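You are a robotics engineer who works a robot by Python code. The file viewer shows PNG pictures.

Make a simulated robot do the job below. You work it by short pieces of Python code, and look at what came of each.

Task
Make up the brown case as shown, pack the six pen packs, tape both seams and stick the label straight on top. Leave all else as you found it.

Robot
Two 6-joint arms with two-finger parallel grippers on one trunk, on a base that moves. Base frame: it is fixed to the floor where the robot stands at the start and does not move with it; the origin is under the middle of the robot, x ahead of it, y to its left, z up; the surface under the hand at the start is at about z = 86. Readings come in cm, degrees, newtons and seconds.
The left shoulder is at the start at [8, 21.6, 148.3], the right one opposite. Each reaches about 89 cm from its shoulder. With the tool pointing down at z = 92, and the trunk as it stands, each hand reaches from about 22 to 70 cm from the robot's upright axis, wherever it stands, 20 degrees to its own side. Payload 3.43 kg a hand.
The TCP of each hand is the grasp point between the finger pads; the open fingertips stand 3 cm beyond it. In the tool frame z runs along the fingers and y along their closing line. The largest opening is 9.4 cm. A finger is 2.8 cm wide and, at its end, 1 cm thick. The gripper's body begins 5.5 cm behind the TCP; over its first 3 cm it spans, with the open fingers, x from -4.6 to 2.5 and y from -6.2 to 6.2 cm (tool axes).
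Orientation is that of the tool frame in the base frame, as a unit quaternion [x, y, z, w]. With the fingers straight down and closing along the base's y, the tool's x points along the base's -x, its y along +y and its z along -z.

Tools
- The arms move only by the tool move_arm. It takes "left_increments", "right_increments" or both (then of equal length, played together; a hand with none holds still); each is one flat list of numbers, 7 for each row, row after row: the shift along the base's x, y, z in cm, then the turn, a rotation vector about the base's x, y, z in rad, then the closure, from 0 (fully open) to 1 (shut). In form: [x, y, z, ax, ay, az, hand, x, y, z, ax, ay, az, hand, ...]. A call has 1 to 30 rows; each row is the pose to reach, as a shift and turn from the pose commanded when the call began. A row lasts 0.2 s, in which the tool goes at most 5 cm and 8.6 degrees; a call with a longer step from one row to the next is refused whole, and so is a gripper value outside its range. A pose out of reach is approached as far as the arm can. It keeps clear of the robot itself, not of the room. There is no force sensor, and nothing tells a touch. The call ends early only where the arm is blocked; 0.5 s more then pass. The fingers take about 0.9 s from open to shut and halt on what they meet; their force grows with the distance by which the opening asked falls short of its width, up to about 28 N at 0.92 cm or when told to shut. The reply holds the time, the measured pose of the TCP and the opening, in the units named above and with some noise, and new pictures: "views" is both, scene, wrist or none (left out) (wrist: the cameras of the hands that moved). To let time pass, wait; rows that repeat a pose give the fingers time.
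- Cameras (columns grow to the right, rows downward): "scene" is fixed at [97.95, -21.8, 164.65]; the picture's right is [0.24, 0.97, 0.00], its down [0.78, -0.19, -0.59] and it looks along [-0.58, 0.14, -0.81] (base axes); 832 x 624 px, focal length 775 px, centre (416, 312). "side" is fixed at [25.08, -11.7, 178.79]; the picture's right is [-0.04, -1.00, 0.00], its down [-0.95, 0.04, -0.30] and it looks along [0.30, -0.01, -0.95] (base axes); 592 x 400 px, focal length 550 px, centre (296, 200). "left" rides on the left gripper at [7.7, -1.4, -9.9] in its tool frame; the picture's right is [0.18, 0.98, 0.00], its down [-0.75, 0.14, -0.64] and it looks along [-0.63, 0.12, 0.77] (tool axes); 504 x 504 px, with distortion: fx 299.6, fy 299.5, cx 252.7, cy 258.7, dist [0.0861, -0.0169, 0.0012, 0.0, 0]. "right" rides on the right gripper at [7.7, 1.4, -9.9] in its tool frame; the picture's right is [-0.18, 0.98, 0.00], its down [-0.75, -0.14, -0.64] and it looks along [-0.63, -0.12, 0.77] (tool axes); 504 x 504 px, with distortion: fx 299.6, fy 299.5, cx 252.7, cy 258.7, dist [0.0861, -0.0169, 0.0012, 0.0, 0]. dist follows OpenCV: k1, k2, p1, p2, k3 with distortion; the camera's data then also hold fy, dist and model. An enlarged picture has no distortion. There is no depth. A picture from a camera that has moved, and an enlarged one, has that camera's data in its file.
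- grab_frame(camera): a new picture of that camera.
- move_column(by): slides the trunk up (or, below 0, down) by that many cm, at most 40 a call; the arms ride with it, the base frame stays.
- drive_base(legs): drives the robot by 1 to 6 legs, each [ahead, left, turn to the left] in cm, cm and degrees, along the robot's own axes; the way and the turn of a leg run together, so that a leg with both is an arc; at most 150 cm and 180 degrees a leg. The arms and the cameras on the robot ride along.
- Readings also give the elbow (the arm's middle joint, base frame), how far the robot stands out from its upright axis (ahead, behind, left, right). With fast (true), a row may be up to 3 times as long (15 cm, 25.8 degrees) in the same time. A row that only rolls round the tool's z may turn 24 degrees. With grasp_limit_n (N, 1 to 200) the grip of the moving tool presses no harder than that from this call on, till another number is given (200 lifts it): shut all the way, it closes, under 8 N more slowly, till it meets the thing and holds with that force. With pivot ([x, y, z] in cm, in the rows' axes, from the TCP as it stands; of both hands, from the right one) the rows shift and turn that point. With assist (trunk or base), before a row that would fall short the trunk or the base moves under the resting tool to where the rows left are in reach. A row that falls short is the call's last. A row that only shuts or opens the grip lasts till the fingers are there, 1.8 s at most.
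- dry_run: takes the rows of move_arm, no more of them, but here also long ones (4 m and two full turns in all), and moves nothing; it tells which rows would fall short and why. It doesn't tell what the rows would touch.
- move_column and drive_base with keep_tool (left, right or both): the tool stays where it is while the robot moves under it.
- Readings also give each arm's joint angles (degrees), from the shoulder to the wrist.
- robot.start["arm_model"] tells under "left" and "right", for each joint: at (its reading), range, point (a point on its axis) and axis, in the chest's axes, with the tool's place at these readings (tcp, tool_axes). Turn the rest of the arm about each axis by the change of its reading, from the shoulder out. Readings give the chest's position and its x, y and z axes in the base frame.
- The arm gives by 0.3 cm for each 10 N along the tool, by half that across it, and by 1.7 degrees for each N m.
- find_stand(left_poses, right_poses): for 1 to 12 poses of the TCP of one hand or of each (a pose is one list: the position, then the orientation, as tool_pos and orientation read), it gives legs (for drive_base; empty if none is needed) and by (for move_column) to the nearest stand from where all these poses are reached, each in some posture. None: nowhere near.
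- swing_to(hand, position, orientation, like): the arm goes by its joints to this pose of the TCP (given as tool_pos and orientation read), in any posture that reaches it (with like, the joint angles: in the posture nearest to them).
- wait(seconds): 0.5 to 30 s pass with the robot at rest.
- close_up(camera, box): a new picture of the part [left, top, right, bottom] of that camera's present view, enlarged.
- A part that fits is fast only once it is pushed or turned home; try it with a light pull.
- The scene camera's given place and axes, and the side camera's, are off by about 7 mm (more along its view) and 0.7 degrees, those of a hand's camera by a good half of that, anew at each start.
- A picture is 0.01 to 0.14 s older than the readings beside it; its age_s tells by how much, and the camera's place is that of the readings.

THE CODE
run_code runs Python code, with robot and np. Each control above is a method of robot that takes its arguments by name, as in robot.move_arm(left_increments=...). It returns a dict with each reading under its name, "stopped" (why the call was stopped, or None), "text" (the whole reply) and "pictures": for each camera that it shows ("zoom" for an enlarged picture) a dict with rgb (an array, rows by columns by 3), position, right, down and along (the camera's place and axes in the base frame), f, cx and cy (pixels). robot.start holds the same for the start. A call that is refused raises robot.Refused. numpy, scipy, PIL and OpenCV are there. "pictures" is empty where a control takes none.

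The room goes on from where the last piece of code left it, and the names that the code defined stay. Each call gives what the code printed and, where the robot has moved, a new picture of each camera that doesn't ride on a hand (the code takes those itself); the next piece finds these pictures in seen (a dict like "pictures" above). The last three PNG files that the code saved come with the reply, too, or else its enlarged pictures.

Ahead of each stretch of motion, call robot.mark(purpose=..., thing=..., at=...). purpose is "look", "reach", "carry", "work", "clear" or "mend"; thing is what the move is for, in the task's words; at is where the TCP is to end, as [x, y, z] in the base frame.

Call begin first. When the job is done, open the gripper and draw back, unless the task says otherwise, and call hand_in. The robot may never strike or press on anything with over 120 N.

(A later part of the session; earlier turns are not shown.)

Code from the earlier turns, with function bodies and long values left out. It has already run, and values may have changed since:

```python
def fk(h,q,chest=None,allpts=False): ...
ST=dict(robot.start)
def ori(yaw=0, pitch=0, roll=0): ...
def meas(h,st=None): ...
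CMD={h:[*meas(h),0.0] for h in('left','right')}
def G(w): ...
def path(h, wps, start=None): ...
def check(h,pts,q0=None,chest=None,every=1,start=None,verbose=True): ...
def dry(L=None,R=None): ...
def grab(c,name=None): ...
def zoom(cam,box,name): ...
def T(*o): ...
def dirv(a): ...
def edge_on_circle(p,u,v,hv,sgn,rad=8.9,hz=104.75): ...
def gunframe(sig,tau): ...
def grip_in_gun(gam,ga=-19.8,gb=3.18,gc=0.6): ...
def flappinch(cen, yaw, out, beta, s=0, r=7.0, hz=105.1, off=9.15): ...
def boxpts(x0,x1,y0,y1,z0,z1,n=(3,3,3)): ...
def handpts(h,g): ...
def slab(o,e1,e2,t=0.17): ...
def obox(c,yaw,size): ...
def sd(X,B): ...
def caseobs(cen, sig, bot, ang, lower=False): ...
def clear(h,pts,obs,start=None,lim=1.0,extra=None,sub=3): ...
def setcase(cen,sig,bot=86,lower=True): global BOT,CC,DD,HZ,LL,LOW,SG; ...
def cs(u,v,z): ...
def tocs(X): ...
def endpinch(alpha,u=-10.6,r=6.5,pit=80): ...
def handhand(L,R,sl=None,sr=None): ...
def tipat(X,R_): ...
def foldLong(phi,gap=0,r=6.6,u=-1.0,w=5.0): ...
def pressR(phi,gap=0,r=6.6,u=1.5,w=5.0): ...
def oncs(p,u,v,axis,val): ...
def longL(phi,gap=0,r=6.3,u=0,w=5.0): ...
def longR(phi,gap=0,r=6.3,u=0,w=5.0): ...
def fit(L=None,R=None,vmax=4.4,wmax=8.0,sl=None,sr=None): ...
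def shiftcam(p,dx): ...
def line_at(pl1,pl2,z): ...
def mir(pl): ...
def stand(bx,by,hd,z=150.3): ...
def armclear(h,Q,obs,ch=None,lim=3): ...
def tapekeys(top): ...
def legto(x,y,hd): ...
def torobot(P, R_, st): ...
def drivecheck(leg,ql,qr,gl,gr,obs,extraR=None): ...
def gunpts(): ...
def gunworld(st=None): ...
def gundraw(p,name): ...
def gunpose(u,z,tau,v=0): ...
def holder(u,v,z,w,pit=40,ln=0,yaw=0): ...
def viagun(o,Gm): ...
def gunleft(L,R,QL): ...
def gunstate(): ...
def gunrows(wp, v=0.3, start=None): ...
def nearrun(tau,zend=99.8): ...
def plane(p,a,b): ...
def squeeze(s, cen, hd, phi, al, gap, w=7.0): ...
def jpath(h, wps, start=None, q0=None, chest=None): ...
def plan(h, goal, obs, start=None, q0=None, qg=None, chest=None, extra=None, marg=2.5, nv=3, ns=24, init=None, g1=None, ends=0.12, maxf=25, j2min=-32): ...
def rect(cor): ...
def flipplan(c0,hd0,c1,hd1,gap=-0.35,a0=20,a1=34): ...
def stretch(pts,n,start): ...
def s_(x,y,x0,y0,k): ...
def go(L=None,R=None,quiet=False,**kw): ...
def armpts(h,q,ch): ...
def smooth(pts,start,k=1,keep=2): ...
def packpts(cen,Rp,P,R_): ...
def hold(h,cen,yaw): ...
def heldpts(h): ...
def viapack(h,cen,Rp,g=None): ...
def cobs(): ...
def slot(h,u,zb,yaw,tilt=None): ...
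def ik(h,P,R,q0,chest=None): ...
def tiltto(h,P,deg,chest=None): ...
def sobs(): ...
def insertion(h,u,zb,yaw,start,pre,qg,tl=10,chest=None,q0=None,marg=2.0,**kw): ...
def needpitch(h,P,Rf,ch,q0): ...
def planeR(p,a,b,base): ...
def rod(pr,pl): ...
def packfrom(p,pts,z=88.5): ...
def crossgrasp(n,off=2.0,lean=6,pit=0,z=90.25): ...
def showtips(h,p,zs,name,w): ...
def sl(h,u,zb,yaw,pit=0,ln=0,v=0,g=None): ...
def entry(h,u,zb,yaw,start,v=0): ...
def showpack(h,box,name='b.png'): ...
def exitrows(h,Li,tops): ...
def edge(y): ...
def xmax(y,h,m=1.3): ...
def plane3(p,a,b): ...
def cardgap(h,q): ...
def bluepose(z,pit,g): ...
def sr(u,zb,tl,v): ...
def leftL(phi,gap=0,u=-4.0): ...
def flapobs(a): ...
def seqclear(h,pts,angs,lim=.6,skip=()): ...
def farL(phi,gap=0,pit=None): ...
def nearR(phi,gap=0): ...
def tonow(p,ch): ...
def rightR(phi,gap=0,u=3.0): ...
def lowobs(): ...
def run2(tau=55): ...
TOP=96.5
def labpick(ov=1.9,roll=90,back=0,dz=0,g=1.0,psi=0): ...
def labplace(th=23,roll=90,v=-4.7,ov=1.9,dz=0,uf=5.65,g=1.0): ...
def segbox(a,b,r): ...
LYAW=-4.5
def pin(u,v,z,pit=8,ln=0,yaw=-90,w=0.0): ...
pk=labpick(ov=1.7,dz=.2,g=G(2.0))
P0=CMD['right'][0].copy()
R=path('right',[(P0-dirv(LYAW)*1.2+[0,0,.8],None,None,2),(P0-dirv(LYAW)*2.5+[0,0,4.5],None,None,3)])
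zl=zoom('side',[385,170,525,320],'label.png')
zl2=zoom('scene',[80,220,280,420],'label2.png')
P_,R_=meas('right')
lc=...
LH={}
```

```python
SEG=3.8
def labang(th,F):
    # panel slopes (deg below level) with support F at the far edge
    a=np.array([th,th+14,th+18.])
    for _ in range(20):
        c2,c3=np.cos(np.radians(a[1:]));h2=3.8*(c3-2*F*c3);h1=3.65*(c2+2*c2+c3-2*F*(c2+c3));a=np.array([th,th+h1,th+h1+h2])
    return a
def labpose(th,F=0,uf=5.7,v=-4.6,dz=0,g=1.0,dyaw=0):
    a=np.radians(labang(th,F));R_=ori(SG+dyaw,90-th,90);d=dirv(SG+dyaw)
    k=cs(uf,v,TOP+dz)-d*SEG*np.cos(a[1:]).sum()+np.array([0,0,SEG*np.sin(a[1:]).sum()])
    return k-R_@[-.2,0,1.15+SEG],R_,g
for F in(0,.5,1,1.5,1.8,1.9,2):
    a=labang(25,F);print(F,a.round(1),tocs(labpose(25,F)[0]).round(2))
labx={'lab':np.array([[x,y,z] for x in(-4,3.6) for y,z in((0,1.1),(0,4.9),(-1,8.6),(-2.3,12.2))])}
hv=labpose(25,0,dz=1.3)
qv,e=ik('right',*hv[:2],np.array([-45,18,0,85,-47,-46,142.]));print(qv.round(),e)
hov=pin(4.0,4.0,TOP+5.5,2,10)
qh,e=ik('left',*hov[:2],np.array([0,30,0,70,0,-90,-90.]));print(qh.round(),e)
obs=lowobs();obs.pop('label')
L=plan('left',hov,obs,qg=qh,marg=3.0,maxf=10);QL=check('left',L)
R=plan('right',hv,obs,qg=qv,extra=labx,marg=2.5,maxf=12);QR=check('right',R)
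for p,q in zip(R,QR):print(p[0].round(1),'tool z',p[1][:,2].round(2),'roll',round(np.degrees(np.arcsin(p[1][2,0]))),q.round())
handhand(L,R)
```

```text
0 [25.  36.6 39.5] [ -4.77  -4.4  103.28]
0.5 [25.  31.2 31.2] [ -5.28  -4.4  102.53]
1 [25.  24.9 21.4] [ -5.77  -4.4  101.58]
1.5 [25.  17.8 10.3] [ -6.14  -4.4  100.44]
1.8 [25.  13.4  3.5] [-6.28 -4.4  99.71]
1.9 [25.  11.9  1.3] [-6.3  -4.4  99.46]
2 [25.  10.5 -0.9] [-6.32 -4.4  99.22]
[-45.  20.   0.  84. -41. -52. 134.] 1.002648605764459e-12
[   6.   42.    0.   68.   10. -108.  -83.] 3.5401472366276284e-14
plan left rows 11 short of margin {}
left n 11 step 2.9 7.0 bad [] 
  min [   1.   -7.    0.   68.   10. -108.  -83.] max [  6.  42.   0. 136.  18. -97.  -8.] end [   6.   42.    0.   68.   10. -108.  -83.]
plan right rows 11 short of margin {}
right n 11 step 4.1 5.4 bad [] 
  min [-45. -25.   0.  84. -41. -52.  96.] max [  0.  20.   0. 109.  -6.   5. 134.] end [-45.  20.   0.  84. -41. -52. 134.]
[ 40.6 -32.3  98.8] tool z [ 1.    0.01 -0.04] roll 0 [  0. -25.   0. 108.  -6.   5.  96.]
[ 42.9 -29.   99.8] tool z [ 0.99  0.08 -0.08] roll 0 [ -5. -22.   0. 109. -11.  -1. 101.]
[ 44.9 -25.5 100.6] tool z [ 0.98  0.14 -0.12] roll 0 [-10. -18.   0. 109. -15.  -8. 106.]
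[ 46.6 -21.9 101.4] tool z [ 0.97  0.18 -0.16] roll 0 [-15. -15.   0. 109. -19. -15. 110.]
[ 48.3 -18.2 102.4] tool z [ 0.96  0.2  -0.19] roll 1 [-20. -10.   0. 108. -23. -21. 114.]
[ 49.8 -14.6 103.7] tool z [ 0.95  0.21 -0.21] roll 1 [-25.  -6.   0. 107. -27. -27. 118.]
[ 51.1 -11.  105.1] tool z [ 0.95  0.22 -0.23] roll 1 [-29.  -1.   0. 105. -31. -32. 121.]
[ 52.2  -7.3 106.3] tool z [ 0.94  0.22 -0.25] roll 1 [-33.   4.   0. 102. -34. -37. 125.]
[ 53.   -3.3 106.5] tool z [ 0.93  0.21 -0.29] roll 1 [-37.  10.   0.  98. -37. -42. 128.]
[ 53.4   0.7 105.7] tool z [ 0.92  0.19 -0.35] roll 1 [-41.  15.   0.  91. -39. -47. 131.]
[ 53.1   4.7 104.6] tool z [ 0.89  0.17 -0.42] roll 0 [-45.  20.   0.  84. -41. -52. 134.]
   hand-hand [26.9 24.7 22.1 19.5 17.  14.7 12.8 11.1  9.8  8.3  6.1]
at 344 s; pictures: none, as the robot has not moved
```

```python
hv=labpose(25,0,dz=1.8)
R=plan('right',hv,obs,qg=qv,extra=labx,marg=3.5,maxf=12)
R=R[:-2]+stretch(R[-2:],3,R[-3]);R=R[:-1]+stretch(R[-1:],2,R[-2])
QR=check('right',R);clear('right',R,obs,extra=labx,lim=3.2);handhand(L,R)
L2=L+[L[-1]]*(len(R)-len(L));dry(L2,R)
pn=pin(3.8,-4.6,TOP-.3,2,10);fin=labpose(25,1.8)
dry([L[5],L[-1],L[-1],pn],[R[3],R[-1],fin,fin]);handhand([pn],[fin])
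qa=ik('left',*pn[:2],qh)[0];qb=ik('right',*fin[:2],qv)[0];pa=fk('left',qa,None,True)[2];pb=fk('right',qb,None,True)[2]
A=np.r_[np.linspace(pa[1],pa[3],10),np.linspace(pa[3],pa[5],12)];B=np.r_[np.linspace(pb[1],pb[3],10),np.linspace(pb[3],pb[5],12),np.linspace(pb[5],fin[0],6)[:3]]
print(np.linalg.norm(A[:,None]-B[None],axis=2).min())
```

```text
plan right rows 18 short of margin {'table': -4.8, 'case': -1.0}
right n 20 step 4.2 7.0 bad [] 
  min [-45. -24.   0.  85. -40. -52.  92.] max [  3.  20.   0. 107.  -4.  10. 134.] end [-45.  20.   0.  85. -40. -52. 134.]
   right ('lab', 'table') {7: 0.7, 8: -1.8, 9: -1.8, 10: 0.8}
   right ('body', 'table') {8: 2.1, 9: 3.0}
   right ('tip', 'table') {8: 2.3, 9: 3.2}
   right ('finger', 'table') {8: 2.5}
   right ('lab', 'case') {9: 3.1, 10: 2.6, 11: 2.5, 12: 2.5, 18: 2.3, 19: 1.2}
   hand-hand [27.9 26.4 24.6 22.4 20.9 20.8 21.7 23.1 23.6 21.6 20.3 17.6 15.4 13.7 11.3  8.8  7.3  6.9  6.7  6.1]
every row is in reach
every row is in reach
   hand-hand [4.9]
12.949082373710134
at 344 s; pictures: scene, side
```

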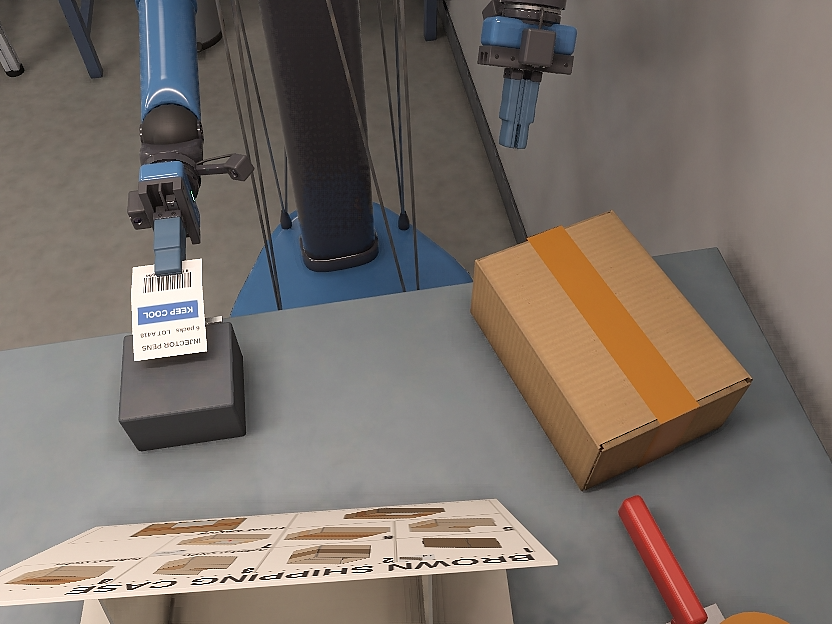

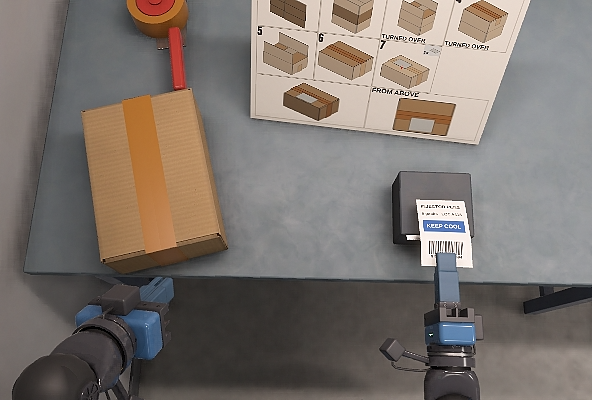

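```python
q0=ik('right',*CMD['right'][:2],np.array(ST['right_joint angles'],float))[0];qv=ik('right',*hv[:2],qv)[0]
ss=np.array([.04,.11,.2,.29,.38,.47,.56,.65,.74,.82,.89,.945,.98,1.0])
R=[]
for s in ss:
    P_,R_=fk('right',q0+(qv-q0)*s)[:2]
    P_=CMD['right'][0]*(1-s)+hv[0]*s+[0,0,4.5*np.sin(np.pi*s)**.8 if s<1 else 0]
    R.append((P_,R_ if s<1 else hv[1],1.0))
QR=check('right',R);clear('right',R,obs,extra=labx,lim=3.2);handhand(L,R)
for p,q in zip(R,QR):print(p[0].round(1),'tool z',p[1][:,2].round(2),'roll',round(np.degrees(np.arcsin(p[1][2,0]))),q.round())
L2=L+[L[-1]]*(len(R)-len(L));dry(L2,R)
```

```text
right n 14 step 4.2 5.1 bad [(1, 0.0, 85), (2, 0.0, 57)] 
  min [-45. -28.   0.  85. -81. -53.  87.] max [  2.  20.   0. 120.   4.   7. 172.] end [-45.  20.   0.  85. -40. -52. 134.]
   right ('lab', 'disp') {0: 2.6}
   right ('lab', 'case') {9: 2.9, 10: 2.4, 11: 2.0, 12: 1.6, 13: 1.2}
   hand-hand [27.9 26.3 24.  22.  20.2 18.5 16.9 15.3 13.2 11.5 10.4  8.4  6.9  6.1]
[ 38.7 -33.8  99.1] tool z [ 1.   -0.04 -0.03] roll 0 [  2. -28.   0. 109.   4.   7.  87.]
[ 39.7 -31.  100.6] tool z [ 1.    0.02 -0.07] roll 0 [ -3. -27.   0. 113. -81.  -2. 172.]
[ 41.1 -27.4 102.3] tool z [ 0.99  0.09 -0.13] roll 1 [ -9. -25.   0. 117. -24. -11. 115.]
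[ 42.4 -23.8 103.7] tool z [ 0.97  0.14 -0.18] roll 1 [-15. -22.   0. 120. -20. -20. 111.]
[ 43.8 -20.2 104.9] tool z [ 0.95  0.18 -0.24] roll 1 [-20. -17.   0. 120. -20. -28. 111.]
[ 45.1 -16.6 105.8] tool z [ 0.94  0.21 -0.28] roll 1 [-25. -12.   0. 120. -21. -36. 112.]
[ 46.5 -13.  106.4] tool z [ 0.92  0.22 -0.32] roll 0 [-29.  -7.   0. 117. -23. -42. 113.]
[ 47.8  -9.3 106.7] tool z [ 0.91  0.22 -0.36] roll 0 [-33.  -1.   0. 114. -25. -47. 115.]
[ 49.2  -5.7 106.7] tool z [ 0.9   0.22 -0.38] roll 0 [-37.   4.   0. 108. -28. -50. 118.]
[ 50.4  -2.5 106.5] tool z [ 0.89  0.21 -0.4 ] roll 0 [-40.   9.   0. 103. -31. -52. 122.]
[ 51.5   0.3 106.2] tool z [ 0.89  0.19 -0.41] roll 0 [-42.  13.   0.  97. -34. -53. 126.]
[ 52.3   2.5 105.8] tool z [ 0.89  0.18 -0.42] roll 0 [-43.  17.   0.  91. -37. -53. 129.]
[ 52.8   3.9 105.4] tool z [ 0.89  0.17 -0.42] roll 0 [-44.  19.   0.  87. -39. -53. 132.]
[ 53.1   4.7 105.1] tool z [ 0.89  0.17 -0.42] roll 0 [-45.  20.   0.  85. -40. -52. 134.]
right hand would fall short: row 2, 3, 4, 5, 6, 7, 8 (row 2: the arm can't take that pose from this posture; short by 0.9 cm and 1.0 degrees; the last pose is in reach with the trunk moved by -10.0 cm; with assist the robot looks for a place from which the rows are in reach)
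at 344 s; pictures: scene, side
```

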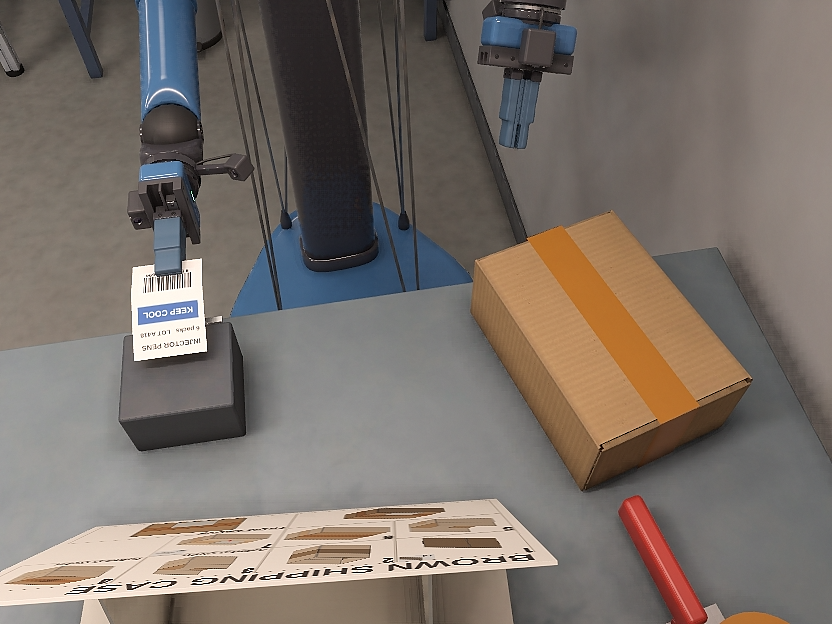

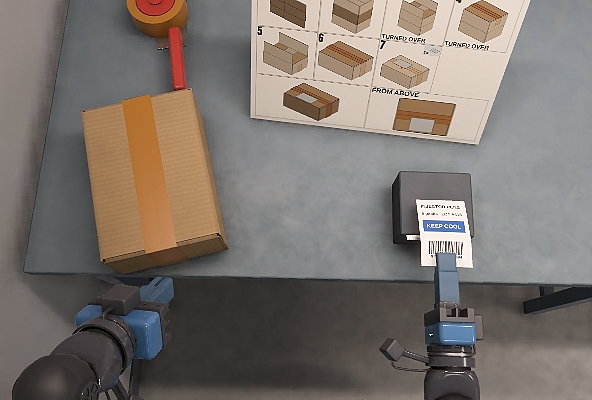

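```python
from scipy.interpolate import CubicSpline
cv=CubicSpline([0,.38,.74,1],np.array([q0,QR[4]+[0,0,0,0,3,0,-3],QR[8]+[0,0,0,1,0,1.5,0],qv]),bc_type='natural')
R=[(*fk('right',cv(s))[:2],1.0) for s in ss];R[-1]=hv
QR2=check('right',R);clear('right',R,obs,extra=labx,lim=3.2);handhand(L,R)
for p,q in zip(R,QR2):print(p[0].round(1),'tool z',p[1][:,2].round(2),'roll',round(np.degrees(np.arcsin(p[1][2,0]))),q.round())
L2=L+[L[-1]]*(len(R)-len(L));dry(L2,R)
```

```text
right n 14 step 4.4 5.7 bad [] 
  min [-45. -27.   0.  85. -40. -52.  93.] max [  2.  20.   0. 120.  -3.   7. 134.] end [-45.  20.   0.  85. -40. -52. 134.]
   right ('lab', 'disp') {0: 2.5, 1: 2.8}
   right ('lab', 'case') {10: 3.0, 11: 2.1, 12: 1.5, 13: 1.2}
   hand-hand [27.9 26.  23.5 21.6 20.1 18.8 17.3 15.1 12.6 10.8 10.   8.2  6.8  6.1]
[ 39.1 -33.5  98.6] tool z [ 1.   -0.03 -0.03] roll 0 [  2. -27.   0. 108.  -3.   7.  93.]
[ 40.5 -30.4  99.8] tool z [ 1.    0.05 -0.09] roll 0 [ -3. -26.   0. 112.  -6.  -1.  97.]
[ 41.8 -26.6 101.5] tool z [ 0.98  0.12 -0.15] roll 1 [ -9. -24.   0. 116. -10. -11. 101.]
[ 42.7 -23.  103.2] tool z [ 0.96  0.17 -0.2 ] roll 1 [-15. -21.   0. 119. -14. -20. 105.]
[ 43.6 -19.7 104.7] tool z [ 0.95  0.2  -0.24] roll 1 [-20. -17.   0. 120. -17. -28. 108.]
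[ 44.8 -16.3 106.2] tool z [ 0.94  0.22 -0.27] roll 1 [-25. -13.   0. 120. -20. -36. 110.]
[ 46.2 -12.8 107.3] tool z [ 0.93  0.24 -0.3 ] roll 1 [-29.  -8.   0. 119. -23. -41. 113.]
[ 47.7  -9.2 108. ] tool z [ 0.92  0.24 -0.32] roll 1 [-33.  -2.   0. 115. -25. -46. 115.]
[ 49.3  -5.5 108. ] tool z [ 0.91  0.24 -0.35] roll 1 [-37.   4.   0. 109. -28. -49. 118.]
[ 50.7  -2.3 107.4] tool z [ 0.9   0.22 -0.37] roll 1 [-39.   9.   0. 103. -32. -51. 122.]
[ 51.8   0.5 106.5] tool z [ 0.9  0.2 -0.4] roll 1 [-42.  13.   0.  96. -35. -51. 127.]
[ 52.5   2.6 105.8] tool z [ 0.89  0.18 -0.41] roll 0 [-43.  17.   0.  91. -38. -52. 130.]
[ 52.9   3.9 105.3] tool z [ 0.89  0.17 -0.42] roll 0 [-44.  19.   0.  87. -39. -52. 132.]
[ 53.1   4.7 105.1] tool z [ 0.89  0.17 -0.42] roll 0 [-45.  20.   0.  85. -40. -52. 134.]
every row is in reach
at 344 s; pictures: scene, side
```

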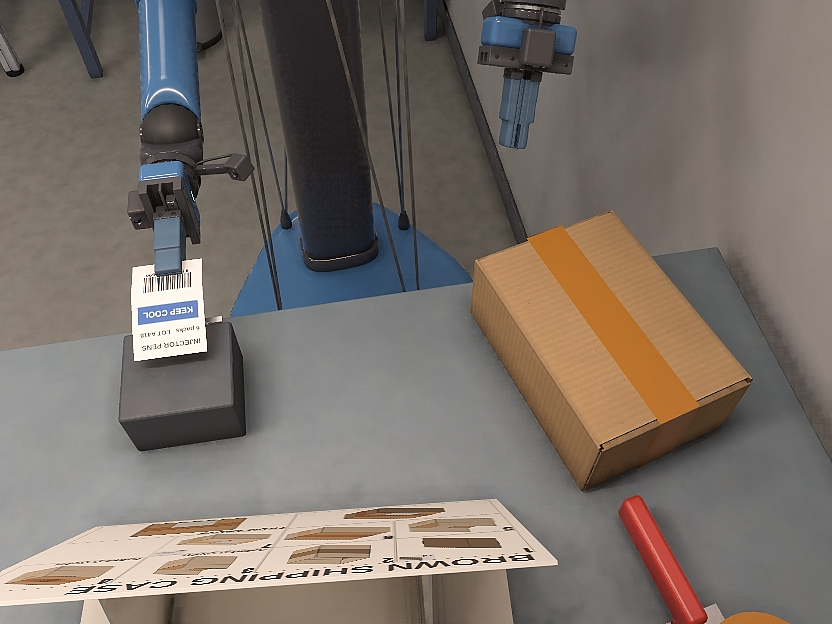

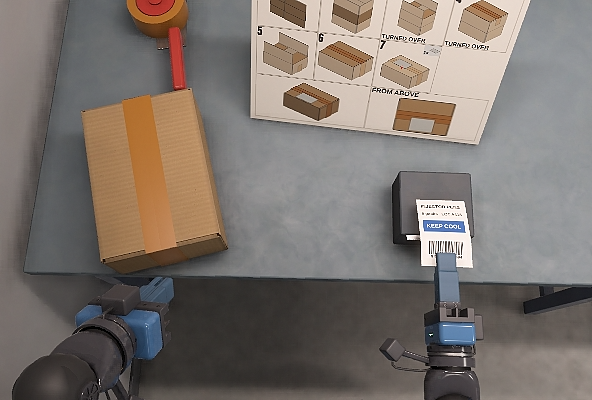

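```python
robot.mark(purpose='carry',thing='label',at=[float(x) for x in R[-1][0]])
go(L2,R)
zc1=zoom('side',[90,110,250,250],'zc1.png');zc2=zoom('scene',[470,230,700,460],'zc2.png');pl=grab('left','l.png')
```

```text
left [ 60.39  13.75 105.22] err [ 0.16 -0.02  0.04] ang 0.4 w 0.0 q [   6.   43.    0.   68.   10. -107.  -82.]
right [ 53.13   4.75 104.97] err [ 0.01  0.08 -0.11] ang 0.4 w 0.06 q [-45.  20.   0.  84. -41. -53. 134.]
t 347.9 chest [-6.87, -10.69, 141.8]
at 348 s; pictures: scene, side, zc1.png, zc2.png, l.png
```

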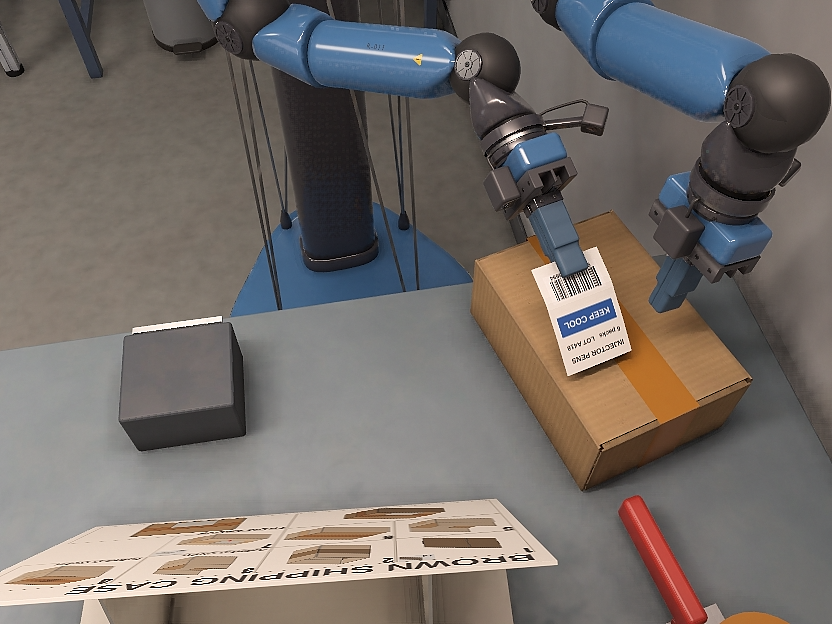

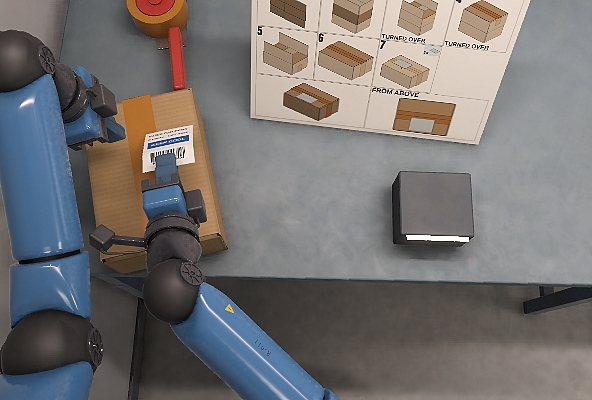

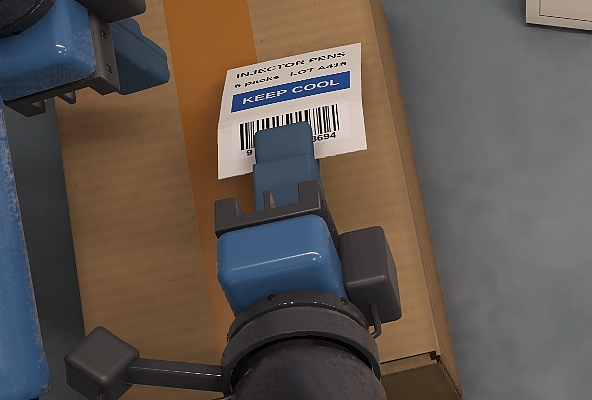

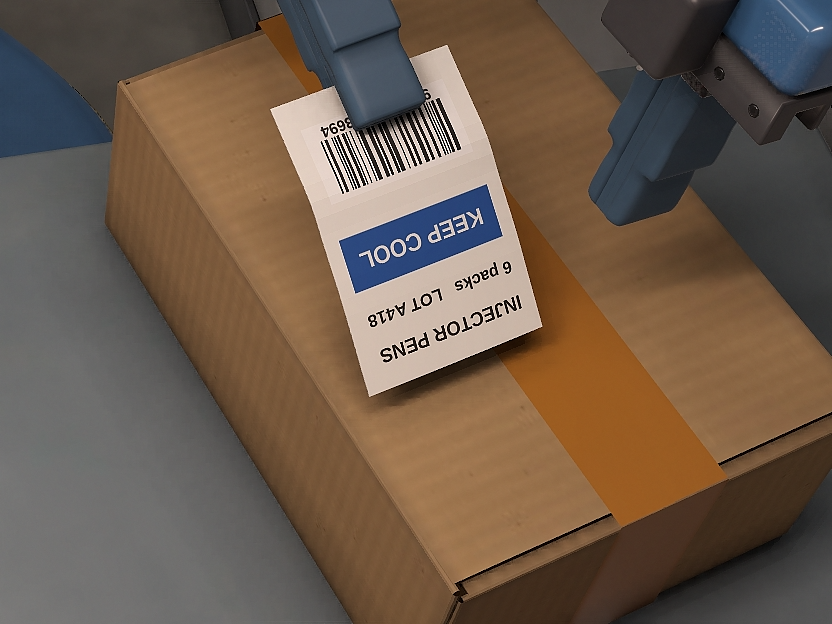

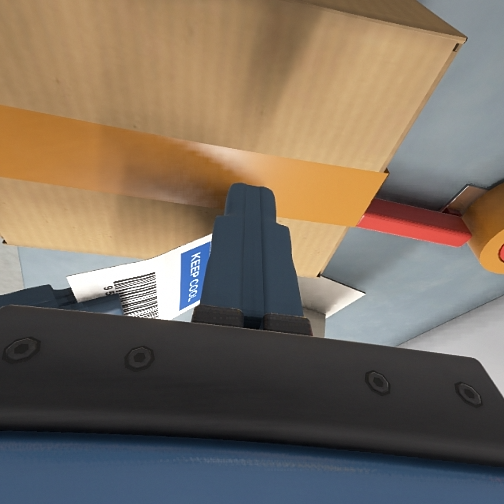

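```python
lc={'FL':((227,71),(542,327)),'FR':((361,43),(369,396)),'NR':((367,149),(271,108)),'NL':((218,179),(447,45))}
LQ={}
for k,(a,b) in lc.items():
    p,e=T((zc1,*a),(zc2,*b));LQ[k]=tocs(p);print(k,LQ[k],e)
for a,b in(('NL','FL'),('NR','FR')):d=LQ[b]-LQ[a];print('side yaw',np.degrees(np.arctan2(d[1],d[0])))
for a,b in(('FR','FL'),('NR','NL')):d=LQ[b]-LQ[a];print('end yaw',np.degrees(np.arctan2(-d[0],d[1])))
# case edges as seen in the same pictures
print('right edge',oncs(zc2,126,92,2,96.3),oncs(zc2,455,585,2,96.3),oncs(zc1,370,0,2,96.3),oncs(zc1,436,352,2,96.3))
print('tape edge',oncs(zc2,260,24,2,96.3),oncs(zc2,621,527,2,96.3))
print('flap ends',oncs(zc2,457,583,2,96.3),oncs(zc2,610,515,2,96.3),oncs(zc2,133,81,2,96.3))
```

```text
FL [ 5.52 -0.82 97.77] [0.05, 0.05]
FR [ 5.48 -8.44 97.89] [0.03, 0.03]
NR [ -3.71  -8.31 104.38] [0.03, 0.03]
NL [ -3.62  -0.74 104.37] [0.06, 0.06]
side yaw -0.4901294909215308
side yaw -0.7796962191288314
end yaw -0.3385114434559496
end yaw -0.6363760840567607
right edge [-12.2   -9.36  96.3 ] [12.77 -9.   96.3 ] [ 8.88 -9.24 96.3 ] [-12.67  -9.07  96.3 ]
tape edge [-13.17  -2.41  96.3 ] [13.3  -2.27 96.3 ]
flap ends [12.74 -8.89 96.3 ] [12.73 -2.35 96.3 ] [-12.61  -8.82  96.3 ]
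at 348 s; pictures: none, as the robot has not moved
```

```python
R=[labpose(25,0,uf=5.85,dz=.9,dyaw=.4),labpose(25,0,uf=5.9,dz=.25,dyaw=.6),labpose(25,.5,uf=5.85,dz=.2,dyaw=.6),labpose(25,1,uf=5.8,dz=.2,dyaw=.6),labpose(25,1.45,uf=5.75,dz=.15,dyaw=.6),labpose(25,1.8,uf=5.7,dz=.15,dyaw=.6)]
check('right',R);clear('right',R,lowobs(),lim=1.5)
robot.mark(purpose='carry',thing='label',at=[float(x) for x in R[-1][0]])
go(None,R)
zc1=zoom('side',[90,110,250,250],'zc1.png');zc2=zoom('scene',[470,230,700,460],'zc2.png');pr=zoom('right',[100,20,380,300],'r.png')
```

```text
right n 6 step 1.1 0.4 bad [] 
  min [-45.  17.   0.  80. -45. -51. 134.] max [-44.  20.   0.  84. -40. -46. 141.] end [-45.  17.   0.  80. -45. -46. 141.]
   right ('tip', 'case') {5: 1.1}
   right ('finger', 'case') {5: 1.3}
   right ('body', 'case') {5: 1.2}
left [ 60.37  13.73 105.24] err [ 0.14 -0.04  0.06] ang 0.4 w 0.0 q [   6.   43.    0.   68.   10. -107.  -82.]
right [51.6   4.21 99.78] err [-0.06 -0.06 -0.08] ang 0.6 w 0.06 q [-46.  17.   0.  80. -46. -47. 141.]
t 349.4 chest [-6.91, -10.71, 141.8]
at 349 s; pictures: scene, side, zc1.png, zc2.png, r.png
```

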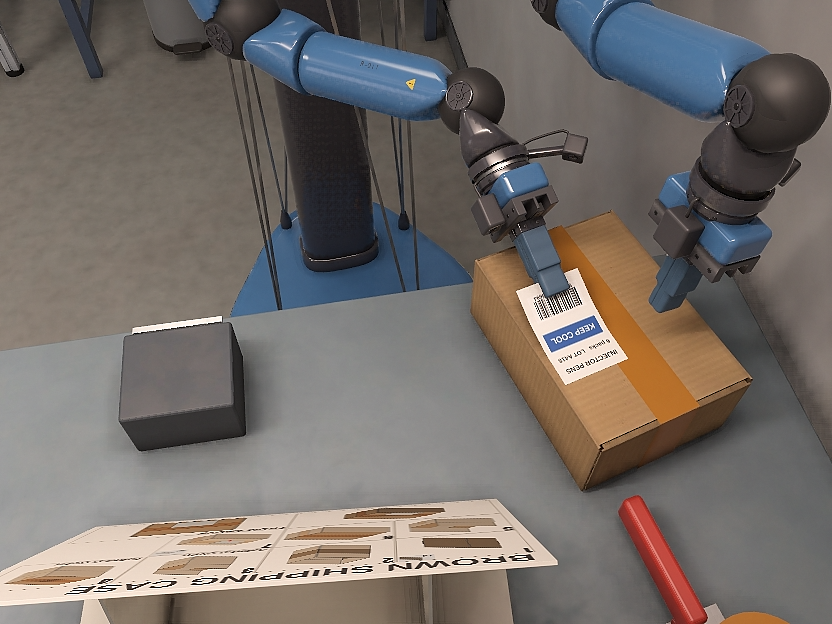

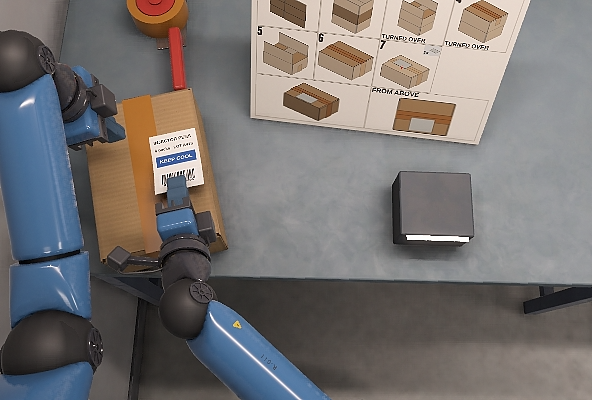

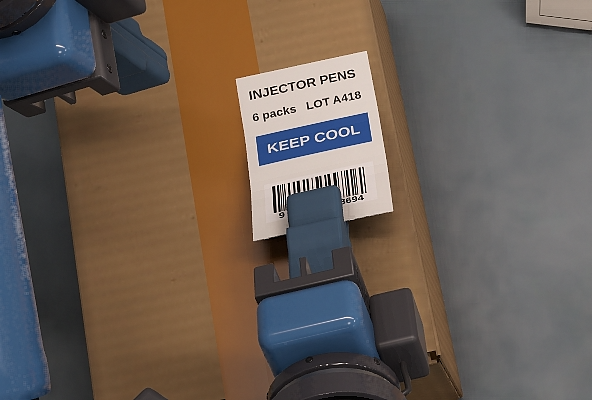

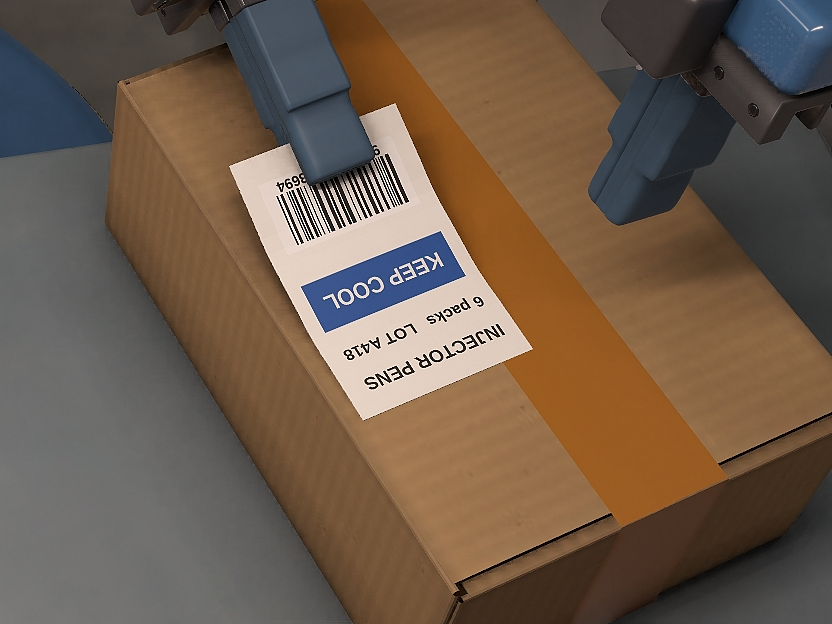

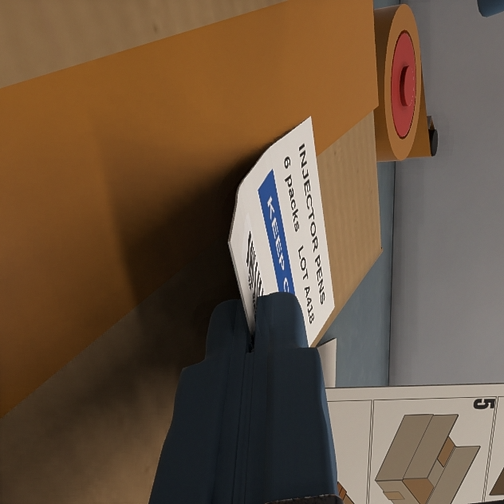

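```python
lc={'FL':((237,79),(532,349)),'FR':((366,51),(362,420)),'NR':((393,211),(229,166)),'NL':((253,241),(396,103))}
LQ={}
for k,(a,b) in lc.items():
    p,e=T((zc1,*a),(zc2,*b));LQ[k]=tocs(p);print(k,LQ[k],e)
for a,b in(('NL','FL'),('NR','FR')):d=LQ[b]-LQ[a];print('side yaw',np.degrees(np.arctan2(d[1],d[0])))
L=path('left',[(*pin(3.9,-2.8,TOP+3.6,2,9),3),(*pin(3.8,-4.6,TOP+1.0,2,8),2),(*pin(3.8,-4.6,TOP-.45,2,8),2),(None,None,None,1)])
check('left',L);dry(L);handhand(L,[CMD['right']])
```

```text
FL [ 5.6  -1.02 96.43] [0.01, 0.01]
FR [ 5.63 -8.53 96.45] [0.06, 0.06]
NR [-5.28 -8.54 99.08] [0.05, 0.05]
NL [-5.27 -0.96 99.11] [0.03, 0.03]
side yaw -0.3153560082251655
side yaw 0.059611909933738806
left n 8 step 2.9 0.5 bad [] 
  min [  -3.   43.    0.   56.    7. -106.  -80.] max [  3.  44.   0.  67.  10. -95. -75.] end [ -3.  43.   0.  56.   7. -95. -76.]
every row is in reach
   hand-hand [6.8 6.3 5.9 5.4 5.2 5.  4.7 4.7]
at 349 s; pictures: scene, side
```

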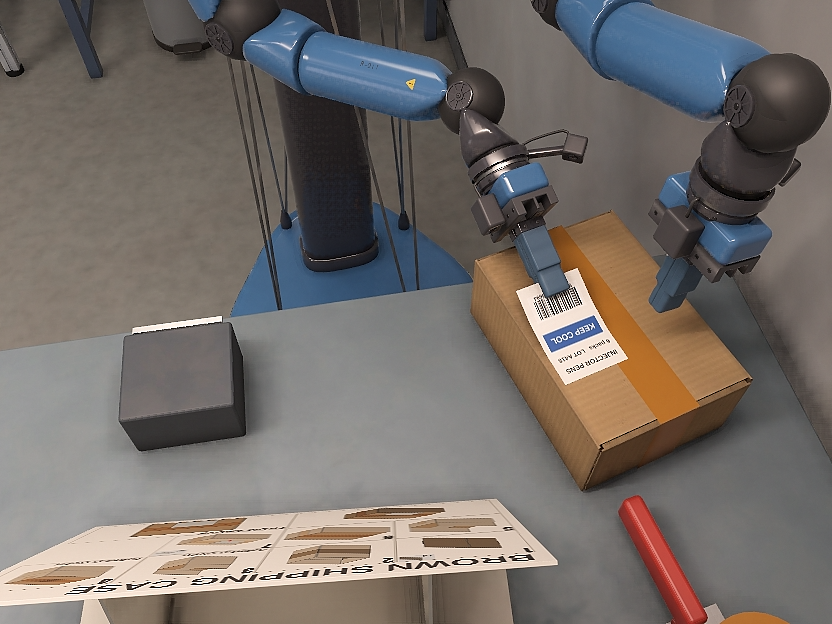

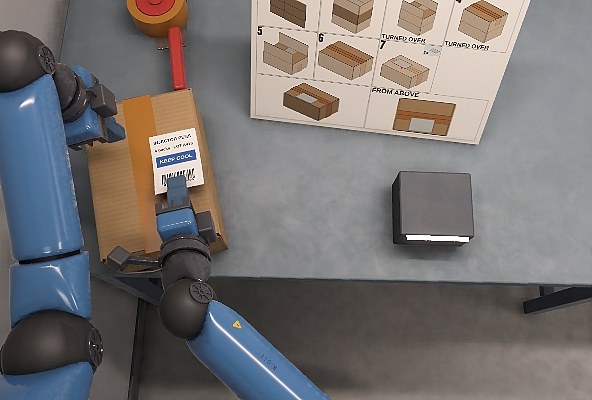

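```python
robot.mark(purpose='work',thing='press the label on',at=[float(x) for x in L[-1][0]])
go(L)
zc2=zoom('scene',[470,230,700,460],'zc2.png');pr=zoom('right',[100,20,380,300],'r.png');pl=grab('left','l.png')
```

```text
left [61.8   5.12 99.7 ] err [ 0.17 -0.05  0.5 ] ang 0.5 w 0.0 q [ -3.  44.   0.  56.   7. -96. -76.]
right [51.65  4.16 99.81] err [-0.01 -0.11 -0.05] ang 0.3 w 0.06 q [-46.  17.   0.  80. -45. -46. 141.]
t 351.3 chest [-6.98, -10.89, 141.8]
at 351 s; pictures: scene, side, zc2.png, r.png, l.png
```

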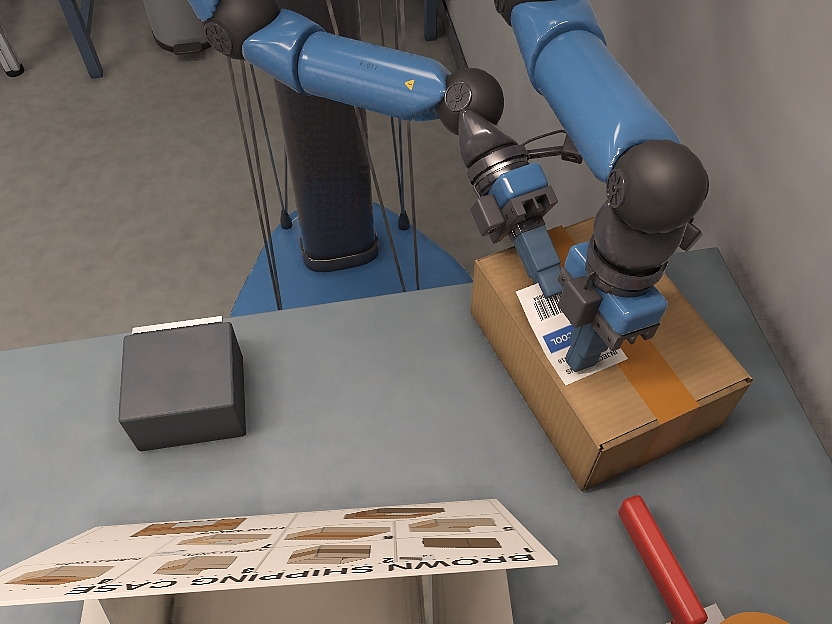

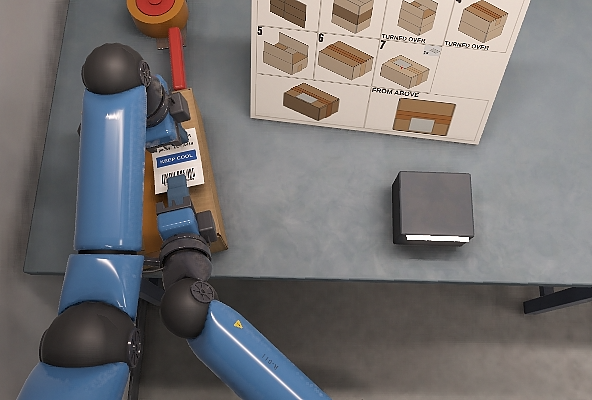

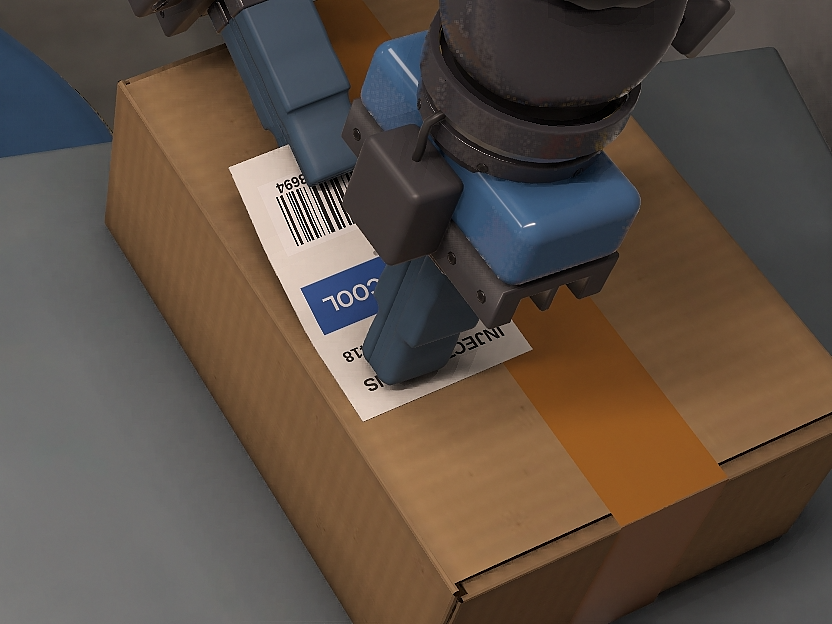

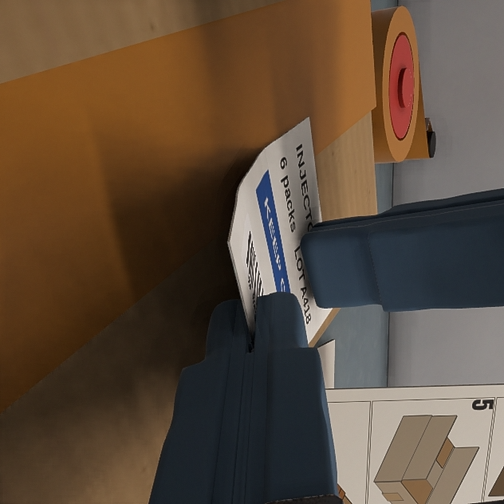

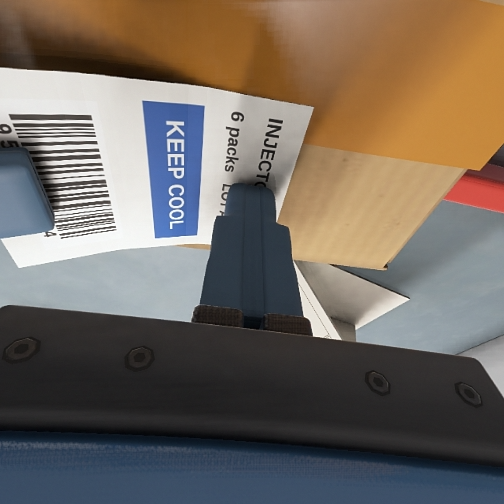

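```python
P0,R0_,_=CMD['right'];zt=R0_[:,2]
restR=(np.array([39.5,-9.0,106.5]),ori(SG+2,90-27,90),0.0)
R=path('right',[(P0+[0,0,.1],None,G(1.0),2),(P0-zt*1.2+[0,0,.1],None,G(1.1),1),(P0-zt*3.2+[0,0,.1],None,G(1.2),1),(P0-zt*6.5+[0,-1,.6],None,G(1.6),1),(restR[0],restR[1],G(5),4)])
QR=check('right',R);dry(R=R);clear('right',R,lowobs(),lim=1.0);handhand([CMD['left']],R)
pa=fk('left',np.array(ST['left_joint angles'],float),None,True)[2];A=np.r_[np.linspace(pa[1],pa[3],10),np.linspace(pa[3],pa[5],12)]
for p,q in zip(R,QR):
    B=np.vstack(list(handpts('right',p[2]).values()))@p[1].T+p[0];print(p[0].round(1),q.round(),round(np.linalg.norm(A[:,None]-B[None],axis=2).min()-5,1))
```

```text
right n 9 step 3.8 0.6 bad [] 
  min [-49.  -9.   0.  80. -45. -61. 122.] max [-43.  17.   0. 124. -32. -46. 141.] end [-43.  -9.   0. 124. -32. -60. 122.]
right hand would fall short: row 7, 8, 9 (row 7: the arm would meet the other arm; short by 0.6 cm and 0.0 degrees; another posture of the arm reaches the last pose; with assist the robot looks for a place from which the rows are in reach)
   right ('tip', 'case') {0: 0.9, 1: 0.7, 2: 0.9}
   right ('finger', 'case') {1: 0.9}
   hand-hand [ 4.5  4.2  4.5  5.3  7.7  9.9 12.  14.3 16.6]
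[51.7  4.3 99.9] [-45.  17.   0.  80. -45. -46. 141.] 3.0
[ 51.7   4.3 100. ] [-45.  17.   0.  80. -45. -47. 141.] 2.9
[ 50.6   4.1 100.5] [-46.  16.   0.  83. -45. -48. 140.] 2.6
[ 48.8   3.7 101.3] [-48.  14.   0.  88. -44. -51. 139.] 2.0
[ 45.9   2.1 103.2] [-49.   9.   0.  97. -43. -56. 136.] 1.9
[ 43.7   0.  104.4] [-49.   5.   0. 105. -41. -58. 133.] 0.9
[ 41.9  -2.5 105.5] [-49.   0.   0. 112. -38. -61. 130.] 1.3
[ 40.4  -5.5 106.2] [-47.  -4.   0. 119. -36. -61. 126.] 3.2
[ 39.5  -9.  106.5] [-43.  -9.   0. 124. -32. -60. 122.] 6.3
at 351 s; pictures: scene, side
```

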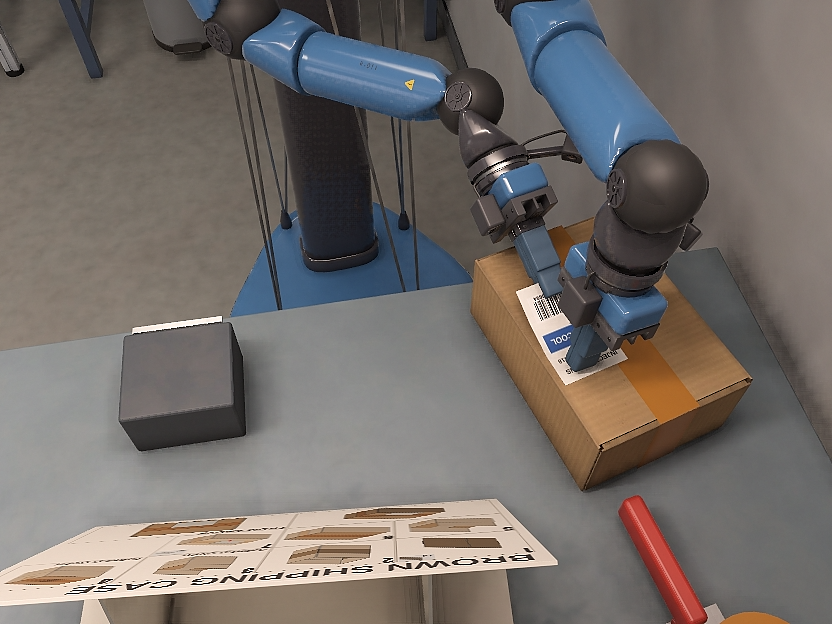

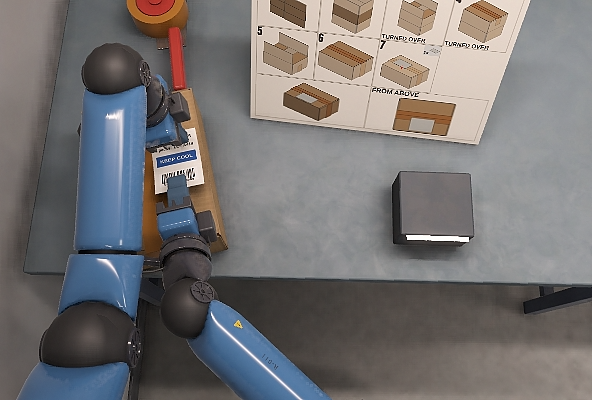

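```python
restR=(np.array([44,-15.0,104.5]),ori(SG+2,90-27,90),0.0)
R=path('right',[(P0+[0,0,.1],None,G(1.0),2),(P0-zt*1.2+[0,0,.1],None,G(1.1),1),(P0-zt*3.0+[0,-.1,.1],None,G(1.2),1),(P0-zt*4.6+[.3,-2.2,.1],None,G(1.4),1),(restR[0],restR[1],G(6),5)])
QR=check('right',R);dry(R=R);clear('right',R,lowobs(),lim=1.0)
for p,q in zip(R,QR):
    B=np.vstack(list(handpts('right',p[2]).values()))@p[1].T+p[0];print(p[0].round(1),q.round(),round(np.linalg.norm(A[:,None]-B[None],axis=2).min()-5,1))
```

```text
right n 10 step 3.9 0.5 bad [] 
  min [-47. -10.   0.  80. -45. -53. 109.] max [-28.  17.   0. 121. -18. -46. 141.] end [-28. -10.   0. 121. -18. -51. 109.]
every row is in reach
   right ('tip', 'case') {0: 0.9, 1: 0.7, 2: 0.9}
   right ('finger', 'case') {1: 0.9}
[51.7  4.3 99.9] [-45.  17.   0.  80. -45. -46. 141.] 3.0
[ 51.7   4.3 100. ] [-45.  17.   0.  80. -45. -47. 141.] 2.9
[ 50.6   4.1 100.5] [-46.  16.   0.  83. -45. -48. 140.] 2.6
[ 49.    3.6 101.2] [-47.  14.   0.  87. -44. -51. 139.] 2.1
[ 47.9   1.3 101.9] [-46.  10.   0.  94. -42. -52. 136.] 3.4
[ 46.9  -1.5 102.5] [-44.   6.   0. 100. -38. -52. 132.] 3.4
[ 46.1  -4.5 103.1] [-42.   2.   0. 106. -35. -53. 127.] 4.3
[ 45.3  -7.7 103.6] [-38.  -2.   0. 112. -30. -53. 122.] 6.4
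[ 44.6 -11.2 104.1] [-34.  -6.   0. 117. -25. -52. 116.] 9.2
[ 44.  -15.  104.5] [-28. -10.   0. 121. -18. -51. 109.] 12.5
at 351 s; pictures: scene, side
```

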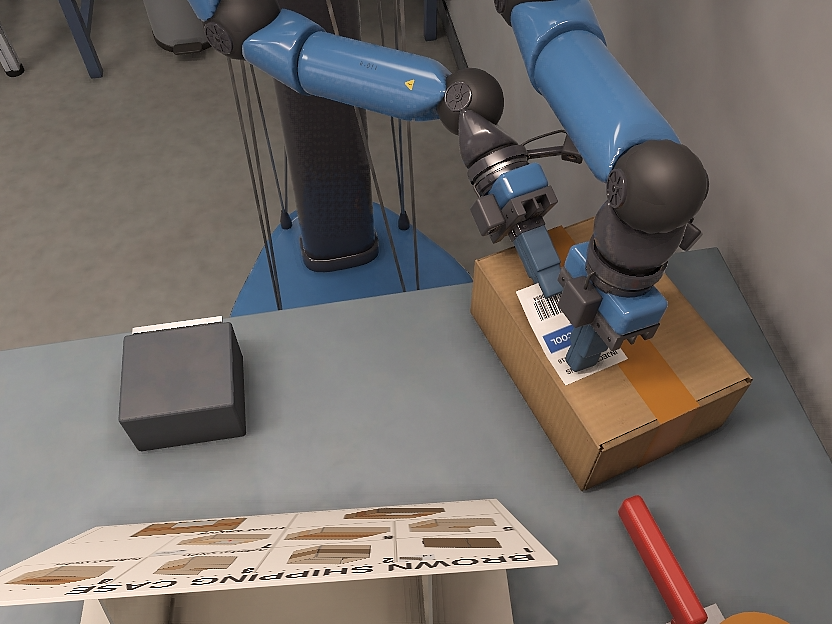

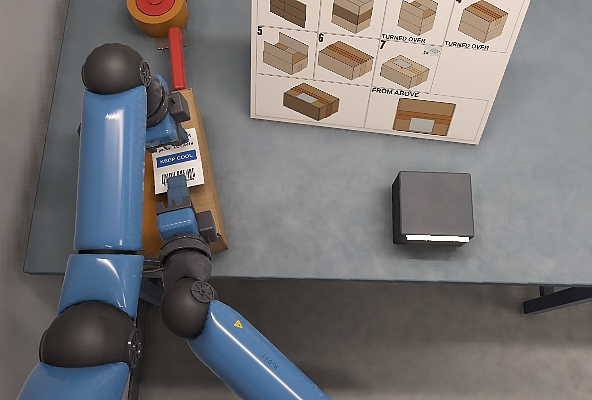

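```python
R=[(P0,R0_,G(1.0))]+[(p[0],p[1],G(w)) for p,w in zip(R[2:],[1.1,1.2,1.3,1.8,3,5,7.2,9.4])]
clear('right',R,lowobs(),lim=1.0)
robot.mark(purpose='clear',thing='label',at=[float(x) for x in R[-1][0]])
go(None,R)
zc2=zoom('scene',[470,230,700,460],'zc2.png');pl=grab('left','l.png');zc1=zoom('side',[120,110,250,220],'zc1.png')
```

```text
right ('tip', 'case') {0: 0.6, 1: 0.8}
   right ('finger', 'case') {0: 0.8}
left [61.78  5.11 99.7 ] err [ 0.15 -0.06  0.5 ] ang 0.6 w 0.0 q [ -3.  44.   0.  56.   7. -96. -76.]
right [ 44.31 -14.99 104.36] err [ 0.31  0.01 -0.14] ang 0.5 w 9.42 q [-28. -10.   0. 121. -18. -50. 109.]
t 354.8 chest [-7.03, -10.74, 141.9]
at 355 s; pictures: scene, side, zc2.png, l.png, zc1.png
```

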